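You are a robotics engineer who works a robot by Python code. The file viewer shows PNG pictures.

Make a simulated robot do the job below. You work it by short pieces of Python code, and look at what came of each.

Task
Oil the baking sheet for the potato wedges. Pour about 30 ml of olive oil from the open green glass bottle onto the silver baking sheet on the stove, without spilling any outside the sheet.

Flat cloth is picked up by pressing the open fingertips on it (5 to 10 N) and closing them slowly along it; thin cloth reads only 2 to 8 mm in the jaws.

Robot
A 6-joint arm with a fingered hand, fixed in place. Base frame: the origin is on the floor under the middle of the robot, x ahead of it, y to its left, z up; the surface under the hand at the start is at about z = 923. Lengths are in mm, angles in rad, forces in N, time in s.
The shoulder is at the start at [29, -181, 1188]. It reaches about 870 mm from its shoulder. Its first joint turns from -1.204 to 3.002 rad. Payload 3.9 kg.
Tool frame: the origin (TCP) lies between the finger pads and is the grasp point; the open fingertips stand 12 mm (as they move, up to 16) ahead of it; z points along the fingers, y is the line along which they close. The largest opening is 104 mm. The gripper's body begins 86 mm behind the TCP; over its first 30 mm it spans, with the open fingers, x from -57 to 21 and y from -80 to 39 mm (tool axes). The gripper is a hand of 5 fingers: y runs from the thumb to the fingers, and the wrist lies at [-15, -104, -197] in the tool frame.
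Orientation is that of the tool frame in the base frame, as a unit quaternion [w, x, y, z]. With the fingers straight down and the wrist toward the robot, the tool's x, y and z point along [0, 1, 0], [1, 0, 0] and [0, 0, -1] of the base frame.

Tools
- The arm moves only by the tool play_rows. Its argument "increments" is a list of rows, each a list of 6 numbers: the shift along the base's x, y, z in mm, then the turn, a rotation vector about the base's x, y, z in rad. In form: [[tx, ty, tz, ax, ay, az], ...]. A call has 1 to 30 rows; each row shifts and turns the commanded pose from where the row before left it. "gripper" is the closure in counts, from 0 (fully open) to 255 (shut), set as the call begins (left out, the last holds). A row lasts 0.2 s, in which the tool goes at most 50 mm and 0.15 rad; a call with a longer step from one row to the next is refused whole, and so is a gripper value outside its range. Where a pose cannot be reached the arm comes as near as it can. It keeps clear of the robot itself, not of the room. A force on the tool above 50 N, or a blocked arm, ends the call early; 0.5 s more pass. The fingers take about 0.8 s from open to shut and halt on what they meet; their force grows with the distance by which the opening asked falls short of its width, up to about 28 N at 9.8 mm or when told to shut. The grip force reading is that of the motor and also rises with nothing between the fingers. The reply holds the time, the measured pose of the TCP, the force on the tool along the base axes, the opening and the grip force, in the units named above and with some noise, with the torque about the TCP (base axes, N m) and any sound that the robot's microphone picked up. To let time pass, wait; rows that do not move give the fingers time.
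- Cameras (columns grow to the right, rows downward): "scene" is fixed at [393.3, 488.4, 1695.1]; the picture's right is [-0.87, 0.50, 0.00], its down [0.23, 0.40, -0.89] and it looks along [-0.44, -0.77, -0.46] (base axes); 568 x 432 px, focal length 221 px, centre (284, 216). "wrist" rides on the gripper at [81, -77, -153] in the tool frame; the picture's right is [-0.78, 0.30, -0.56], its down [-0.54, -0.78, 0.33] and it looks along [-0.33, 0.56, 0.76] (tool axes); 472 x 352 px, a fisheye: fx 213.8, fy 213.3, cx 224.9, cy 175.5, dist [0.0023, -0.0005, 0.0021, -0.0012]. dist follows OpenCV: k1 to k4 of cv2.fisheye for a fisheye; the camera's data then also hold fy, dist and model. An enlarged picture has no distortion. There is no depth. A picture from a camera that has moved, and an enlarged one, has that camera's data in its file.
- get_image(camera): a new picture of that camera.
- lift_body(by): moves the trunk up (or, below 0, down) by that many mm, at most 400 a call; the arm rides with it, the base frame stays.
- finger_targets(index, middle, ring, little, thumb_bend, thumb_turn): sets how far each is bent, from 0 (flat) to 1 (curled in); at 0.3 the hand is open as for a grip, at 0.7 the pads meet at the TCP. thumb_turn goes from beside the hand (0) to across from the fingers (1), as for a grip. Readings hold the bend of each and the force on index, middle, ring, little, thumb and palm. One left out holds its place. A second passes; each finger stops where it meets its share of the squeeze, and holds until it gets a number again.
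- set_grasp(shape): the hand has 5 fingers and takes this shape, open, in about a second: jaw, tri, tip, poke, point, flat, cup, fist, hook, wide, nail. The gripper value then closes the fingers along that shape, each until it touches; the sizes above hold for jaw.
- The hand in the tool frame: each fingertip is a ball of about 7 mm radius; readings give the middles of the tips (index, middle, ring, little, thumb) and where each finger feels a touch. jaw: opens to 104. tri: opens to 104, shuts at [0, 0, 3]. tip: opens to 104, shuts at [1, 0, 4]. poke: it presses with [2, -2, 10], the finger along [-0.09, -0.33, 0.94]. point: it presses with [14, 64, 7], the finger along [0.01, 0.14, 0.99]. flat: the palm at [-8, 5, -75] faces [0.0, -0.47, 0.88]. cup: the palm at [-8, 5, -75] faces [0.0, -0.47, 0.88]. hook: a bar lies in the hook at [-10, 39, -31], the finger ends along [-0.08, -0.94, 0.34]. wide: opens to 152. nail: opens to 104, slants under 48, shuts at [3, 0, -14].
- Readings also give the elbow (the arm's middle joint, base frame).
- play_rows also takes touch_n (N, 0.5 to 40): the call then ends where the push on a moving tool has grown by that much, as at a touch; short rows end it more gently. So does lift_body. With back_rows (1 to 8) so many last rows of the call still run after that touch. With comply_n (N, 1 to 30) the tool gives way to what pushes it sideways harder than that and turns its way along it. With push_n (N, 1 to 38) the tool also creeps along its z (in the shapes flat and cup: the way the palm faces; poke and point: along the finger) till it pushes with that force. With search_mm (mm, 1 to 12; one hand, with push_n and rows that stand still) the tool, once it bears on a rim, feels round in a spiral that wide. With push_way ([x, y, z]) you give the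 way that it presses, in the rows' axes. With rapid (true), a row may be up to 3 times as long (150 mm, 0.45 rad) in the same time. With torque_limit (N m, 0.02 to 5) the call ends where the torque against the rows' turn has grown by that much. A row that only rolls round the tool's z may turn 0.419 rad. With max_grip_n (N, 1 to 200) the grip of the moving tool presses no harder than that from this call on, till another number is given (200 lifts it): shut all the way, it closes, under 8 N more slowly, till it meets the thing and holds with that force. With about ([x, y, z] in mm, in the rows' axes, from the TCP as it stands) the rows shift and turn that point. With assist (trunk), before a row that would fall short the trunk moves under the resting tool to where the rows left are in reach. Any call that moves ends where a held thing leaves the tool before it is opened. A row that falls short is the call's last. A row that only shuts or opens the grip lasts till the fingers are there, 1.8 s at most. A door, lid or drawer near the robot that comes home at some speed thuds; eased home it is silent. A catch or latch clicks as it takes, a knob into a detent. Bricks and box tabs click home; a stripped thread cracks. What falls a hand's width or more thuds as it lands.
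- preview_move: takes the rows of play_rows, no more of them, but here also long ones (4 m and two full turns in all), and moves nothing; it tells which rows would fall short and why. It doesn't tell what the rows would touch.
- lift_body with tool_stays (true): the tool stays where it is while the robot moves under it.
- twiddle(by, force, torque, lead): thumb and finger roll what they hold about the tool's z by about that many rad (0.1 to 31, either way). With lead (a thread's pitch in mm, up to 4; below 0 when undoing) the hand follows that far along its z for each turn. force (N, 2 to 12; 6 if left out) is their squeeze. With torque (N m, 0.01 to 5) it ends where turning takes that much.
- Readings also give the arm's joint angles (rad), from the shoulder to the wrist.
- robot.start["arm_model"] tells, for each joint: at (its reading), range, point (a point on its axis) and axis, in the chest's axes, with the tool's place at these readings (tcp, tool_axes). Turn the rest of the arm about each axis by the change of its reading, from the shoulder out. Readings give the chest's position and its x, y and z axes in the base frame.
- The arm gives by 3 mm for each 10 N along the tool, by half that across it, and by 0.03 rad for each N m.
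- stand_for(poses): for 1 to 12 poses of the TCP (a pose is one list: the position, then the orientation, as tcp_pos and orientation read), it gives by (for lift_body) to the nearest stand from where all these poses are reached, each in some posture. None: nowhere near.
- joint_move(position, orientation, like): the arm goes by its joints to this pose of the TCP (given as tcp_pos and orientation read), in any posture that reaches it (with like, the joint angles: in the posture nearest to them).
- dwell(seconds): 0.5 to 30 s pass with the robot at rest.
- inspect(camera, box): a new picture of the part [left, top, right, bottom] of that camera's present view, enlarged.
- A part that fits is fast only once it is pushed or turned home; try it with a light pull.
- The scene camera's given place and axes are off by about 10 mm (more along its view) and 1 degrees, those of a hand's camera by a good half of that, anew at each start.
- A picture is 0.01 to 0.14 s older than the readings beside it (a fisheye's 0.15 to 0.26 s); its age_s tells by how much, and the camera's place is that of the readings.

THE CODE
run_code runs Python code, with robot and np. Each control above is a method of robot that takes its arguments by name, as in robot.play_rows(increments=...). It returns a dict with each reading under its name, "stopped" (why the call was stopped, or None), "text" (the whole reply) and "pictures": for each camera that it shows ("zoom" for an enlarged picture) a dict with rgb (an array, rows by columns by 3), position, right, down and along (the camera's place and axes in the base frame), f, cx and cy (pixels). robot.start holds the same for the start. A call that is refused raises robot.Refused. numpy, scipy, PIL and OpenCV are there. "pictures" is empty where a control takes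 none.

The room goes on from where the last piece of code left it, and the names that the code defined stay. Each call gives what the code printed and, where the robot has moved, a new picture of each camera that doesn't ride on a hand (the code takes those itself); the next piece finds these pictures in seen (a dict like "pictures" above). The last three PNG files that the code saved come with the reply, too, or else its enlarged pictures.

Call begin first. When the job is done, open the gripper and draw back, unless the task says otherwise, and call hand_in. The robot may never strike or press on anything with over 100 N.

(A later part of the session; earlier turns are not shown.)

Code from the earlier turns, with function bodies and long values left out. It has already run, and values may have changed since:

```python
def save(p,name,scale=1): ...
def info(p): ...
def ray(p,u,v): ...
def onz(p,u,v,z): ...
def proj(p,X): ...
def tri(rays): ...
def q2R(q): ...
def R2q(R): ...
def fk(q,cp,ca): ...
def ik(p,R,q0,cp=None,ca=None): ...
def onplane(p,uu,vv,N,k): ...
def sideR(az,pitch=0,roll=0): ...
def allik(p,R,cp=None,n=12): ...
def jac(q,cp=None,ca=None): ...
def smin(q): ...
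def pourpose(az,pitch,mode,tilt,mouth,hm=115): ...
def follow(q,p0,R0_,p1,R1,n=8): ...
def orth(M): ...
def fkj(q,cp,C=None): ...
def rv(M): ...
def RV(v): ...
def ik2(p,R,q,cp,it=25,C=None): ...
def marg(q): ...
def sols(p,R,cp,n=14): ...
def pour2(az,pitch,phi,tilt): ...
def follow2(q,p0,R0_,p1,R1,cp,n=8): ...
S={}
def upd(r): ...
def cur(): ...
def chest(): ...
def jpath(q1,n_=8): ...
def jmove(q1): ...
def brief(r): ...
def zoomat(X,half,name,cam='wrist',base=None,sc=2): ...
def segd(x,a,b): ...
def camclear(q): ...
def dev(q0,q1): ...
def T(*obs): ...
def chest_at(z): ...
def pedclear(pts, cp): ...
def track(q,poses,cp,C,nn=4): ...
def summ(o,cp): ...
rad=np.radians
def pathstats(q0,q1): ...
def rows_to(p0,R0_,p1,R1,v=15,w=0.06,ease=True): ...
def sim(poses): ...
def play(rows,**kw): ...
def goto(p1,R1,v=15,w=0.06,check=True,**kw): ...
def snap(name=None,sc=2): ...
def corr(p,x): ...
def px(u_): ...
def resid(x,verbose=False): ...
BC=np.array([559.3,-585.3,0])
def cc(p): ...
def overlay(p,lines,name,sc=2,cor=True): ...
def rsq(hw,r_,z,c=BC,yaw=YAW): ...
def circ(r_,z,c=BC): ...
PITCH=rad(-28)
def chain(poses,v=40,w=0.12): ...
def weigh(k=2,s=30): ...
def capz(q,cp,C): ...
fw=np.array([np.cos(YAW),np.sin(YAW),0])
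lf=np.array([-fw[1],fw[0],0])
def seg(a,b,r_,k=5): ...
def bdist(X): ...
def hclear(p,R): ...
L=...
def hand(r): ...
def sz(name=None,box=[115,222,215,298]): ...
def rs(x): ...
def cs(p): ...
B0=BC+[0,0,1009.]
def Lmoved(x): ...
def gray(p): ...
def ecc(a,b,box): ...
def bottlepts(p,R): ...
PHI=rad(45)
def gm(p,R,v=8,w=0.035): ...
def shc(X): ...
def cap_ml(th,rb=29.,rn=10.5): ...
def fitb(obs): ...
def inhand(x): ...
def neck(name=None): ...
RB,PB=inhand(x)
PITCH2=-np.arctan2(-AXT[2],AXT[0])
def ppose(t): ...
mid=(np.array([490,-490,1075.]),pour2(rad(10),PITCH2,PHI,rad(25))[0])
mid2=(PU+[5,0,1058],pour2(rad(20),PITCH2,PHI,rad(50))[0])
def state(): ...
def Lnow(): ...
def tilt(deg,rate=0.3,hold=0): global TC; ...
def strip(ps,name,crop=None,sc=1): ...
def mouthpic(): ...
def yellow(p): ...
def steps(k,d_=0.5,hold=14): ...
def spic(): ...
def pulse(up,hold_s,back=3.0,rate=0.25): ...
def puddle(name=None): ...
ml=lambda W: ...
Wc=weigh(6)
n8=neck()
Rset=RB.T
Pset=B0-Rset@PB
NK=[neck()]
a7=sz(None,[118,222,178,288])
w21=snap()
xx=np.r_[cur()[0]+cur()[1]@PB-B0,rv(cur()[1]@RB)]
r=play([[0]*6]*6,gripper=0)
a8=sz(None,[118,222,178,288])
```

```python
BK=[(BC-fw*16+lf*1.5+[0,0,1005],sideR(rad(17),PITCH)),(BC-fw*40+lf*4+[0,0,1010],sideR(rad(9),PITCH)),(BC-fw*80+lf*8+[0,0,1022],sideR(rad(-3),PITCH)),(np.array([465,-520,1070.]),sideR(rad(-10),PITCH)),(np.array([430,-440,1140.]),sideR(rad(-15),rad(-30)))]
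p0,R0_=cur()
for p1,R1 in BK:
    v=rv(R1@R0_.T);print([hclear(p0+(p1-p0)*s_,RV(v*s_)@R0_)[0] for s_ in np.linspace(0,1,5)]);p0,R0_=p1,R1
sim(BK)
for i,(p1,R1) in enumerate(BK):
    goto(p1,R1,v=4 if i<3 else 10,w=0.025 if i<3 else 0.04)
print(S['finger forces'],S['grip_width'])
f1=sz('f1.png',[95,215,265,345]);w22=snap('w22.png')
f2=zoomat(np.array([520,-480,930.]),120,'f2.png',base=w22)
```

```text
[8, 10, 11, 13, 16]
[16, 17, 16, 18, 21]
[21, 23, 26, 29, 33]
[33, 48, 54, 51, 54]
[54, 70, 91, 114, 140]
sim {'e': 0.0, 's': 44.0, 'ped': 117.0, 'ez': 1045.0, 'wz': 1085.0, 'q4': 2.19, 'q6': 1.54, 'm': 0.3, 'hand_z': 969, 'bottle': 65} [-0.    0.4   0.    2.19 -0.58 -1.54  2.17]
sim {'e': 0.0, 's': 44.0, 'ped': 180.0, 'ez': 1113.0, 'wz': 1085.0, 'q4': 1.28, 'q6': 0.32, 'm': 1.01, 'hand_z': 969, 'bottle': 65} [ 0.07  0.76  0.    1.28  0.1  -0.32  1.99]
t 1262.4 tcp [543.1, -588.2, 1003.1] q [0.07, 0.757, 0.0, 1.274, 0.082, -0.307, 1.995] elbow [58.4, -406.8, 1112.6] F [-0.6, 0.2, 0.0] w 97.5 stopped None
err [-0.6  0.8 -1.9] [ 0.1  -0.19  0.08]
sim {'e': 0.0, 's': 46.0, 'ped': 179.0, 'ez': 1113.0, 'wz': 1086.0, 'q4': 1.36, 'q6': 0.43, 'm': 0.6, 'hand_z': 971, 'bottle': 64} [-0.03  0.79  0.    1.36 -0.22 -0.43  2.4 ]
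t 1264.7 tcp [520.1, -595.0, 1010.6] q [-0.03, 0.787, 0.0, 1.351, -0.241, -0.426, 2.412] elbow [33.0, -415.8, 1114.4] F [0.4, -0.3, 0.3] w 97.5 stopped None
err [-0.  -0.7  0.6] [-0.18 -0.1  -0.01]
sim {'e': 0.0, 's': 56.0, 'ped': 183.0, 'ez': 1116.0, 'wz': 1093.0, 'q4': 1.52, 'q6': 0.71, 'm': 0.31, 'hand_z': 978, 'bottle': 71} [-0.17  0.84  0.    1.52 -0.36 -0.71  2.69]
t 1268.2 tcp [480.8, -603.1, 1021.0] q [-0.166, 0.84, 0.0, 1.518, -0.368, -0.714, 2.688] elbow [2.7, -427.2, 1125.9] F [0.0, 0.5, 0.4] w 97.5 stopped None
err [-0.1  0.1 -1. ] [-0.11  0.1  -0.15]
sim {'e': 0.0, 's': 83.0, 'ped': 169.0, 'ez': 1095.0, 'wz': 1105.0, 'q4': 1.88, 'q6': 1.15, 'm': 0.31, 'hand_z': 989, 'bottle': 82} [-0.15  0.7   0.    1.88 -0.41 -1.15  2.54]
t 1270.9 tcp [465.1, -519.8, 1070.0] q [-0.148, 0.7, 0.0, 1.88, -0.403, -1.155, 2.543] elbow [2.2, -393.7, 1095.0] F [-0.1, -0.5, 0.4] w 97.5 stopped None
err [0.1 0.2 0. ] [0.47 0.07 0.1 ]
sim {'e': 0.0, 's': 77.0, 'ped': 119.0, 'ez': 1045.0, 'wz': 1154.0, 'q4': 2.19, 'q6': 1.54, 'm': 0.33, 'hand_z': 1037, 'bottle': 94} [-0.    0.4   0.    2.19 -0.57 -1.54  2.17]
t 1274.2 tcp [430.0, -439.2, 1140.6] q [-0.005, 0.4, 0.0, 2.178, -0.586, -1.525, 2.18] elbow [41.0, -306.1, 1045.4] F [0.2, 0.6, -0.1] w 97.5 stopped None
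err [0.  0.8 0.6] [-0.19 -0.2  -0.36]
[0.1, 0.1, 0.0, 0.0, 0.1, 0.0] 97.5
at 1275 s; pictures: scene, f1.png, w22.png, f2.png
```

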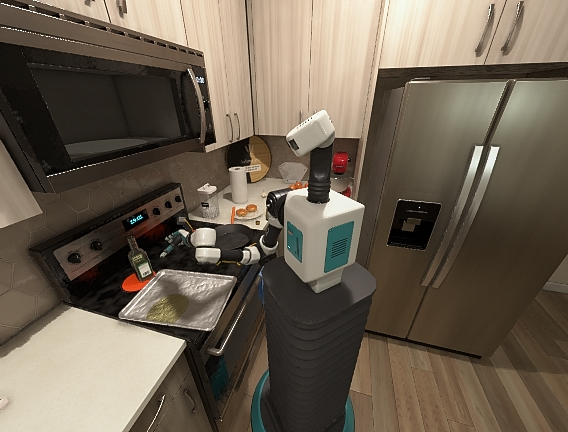

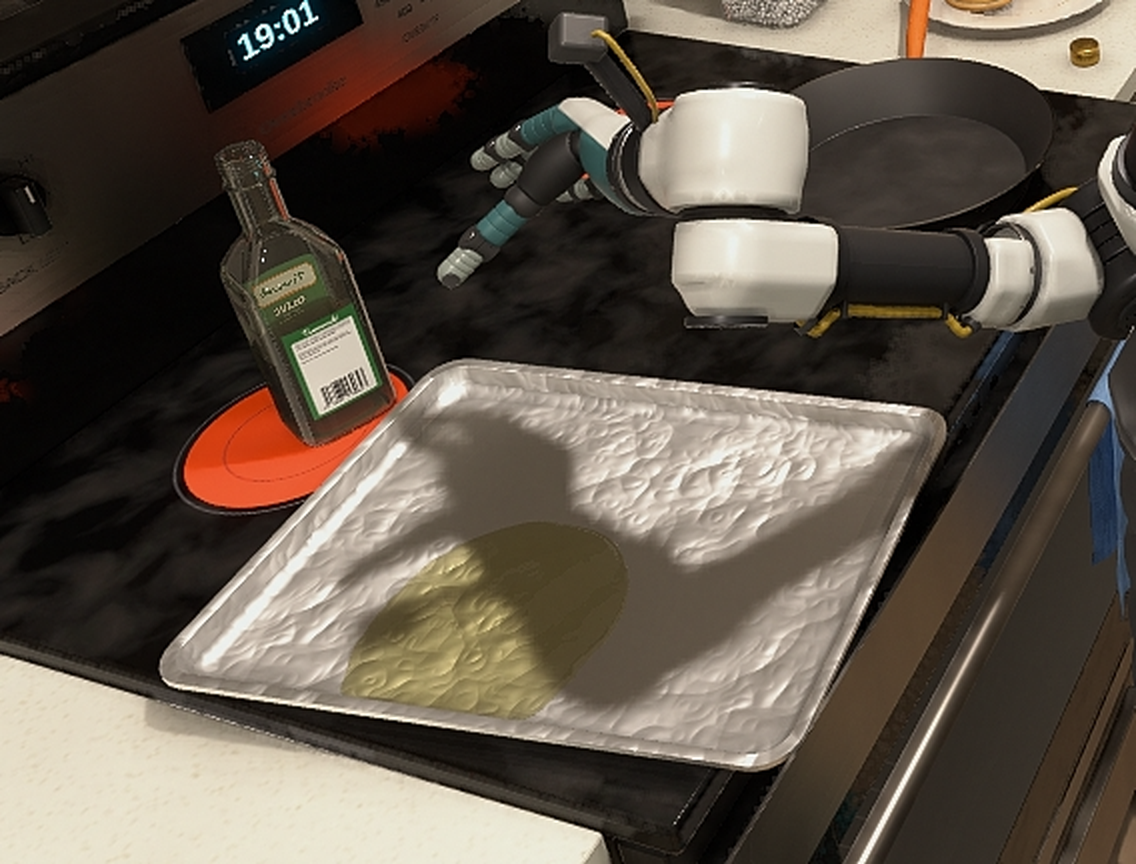

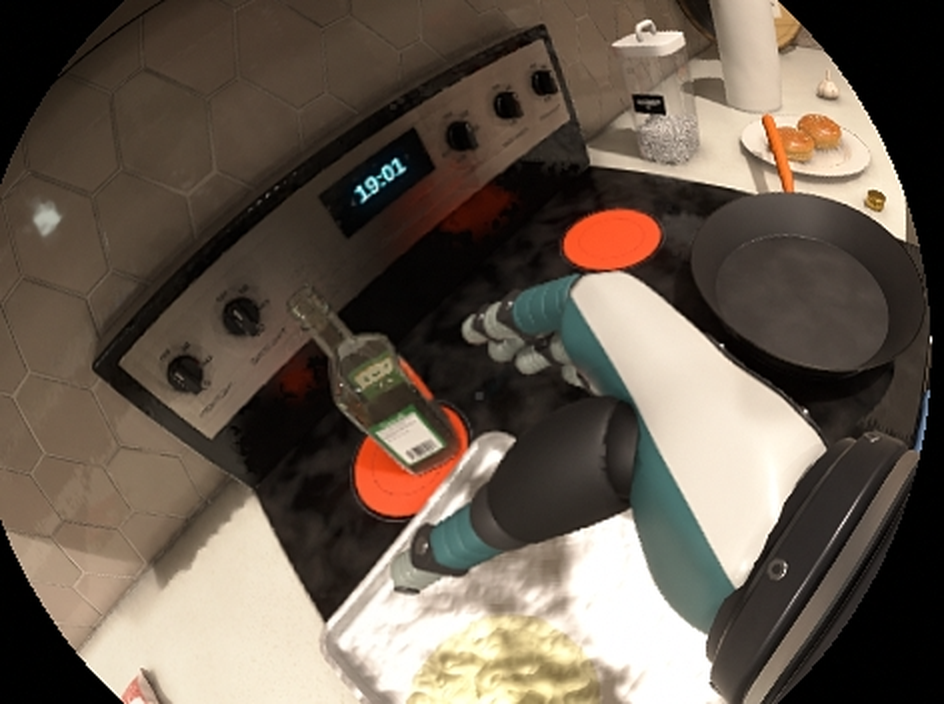

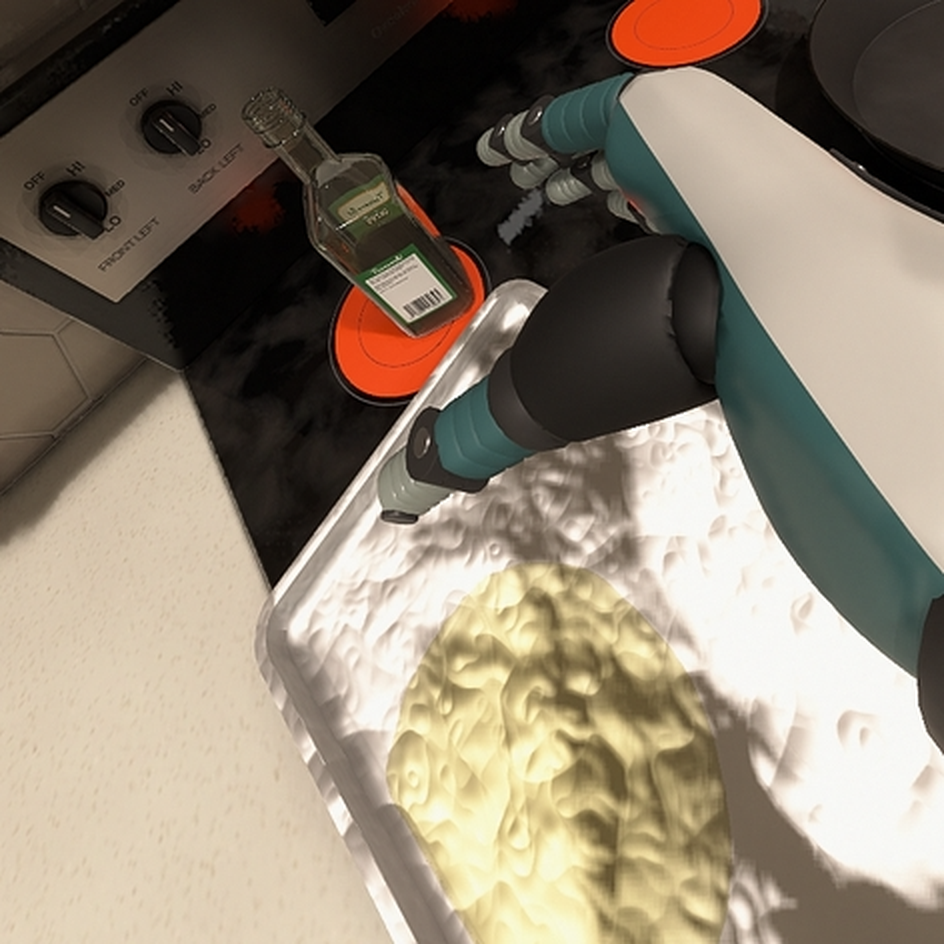

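Request:
hand_in()

```text
Handed in.
```

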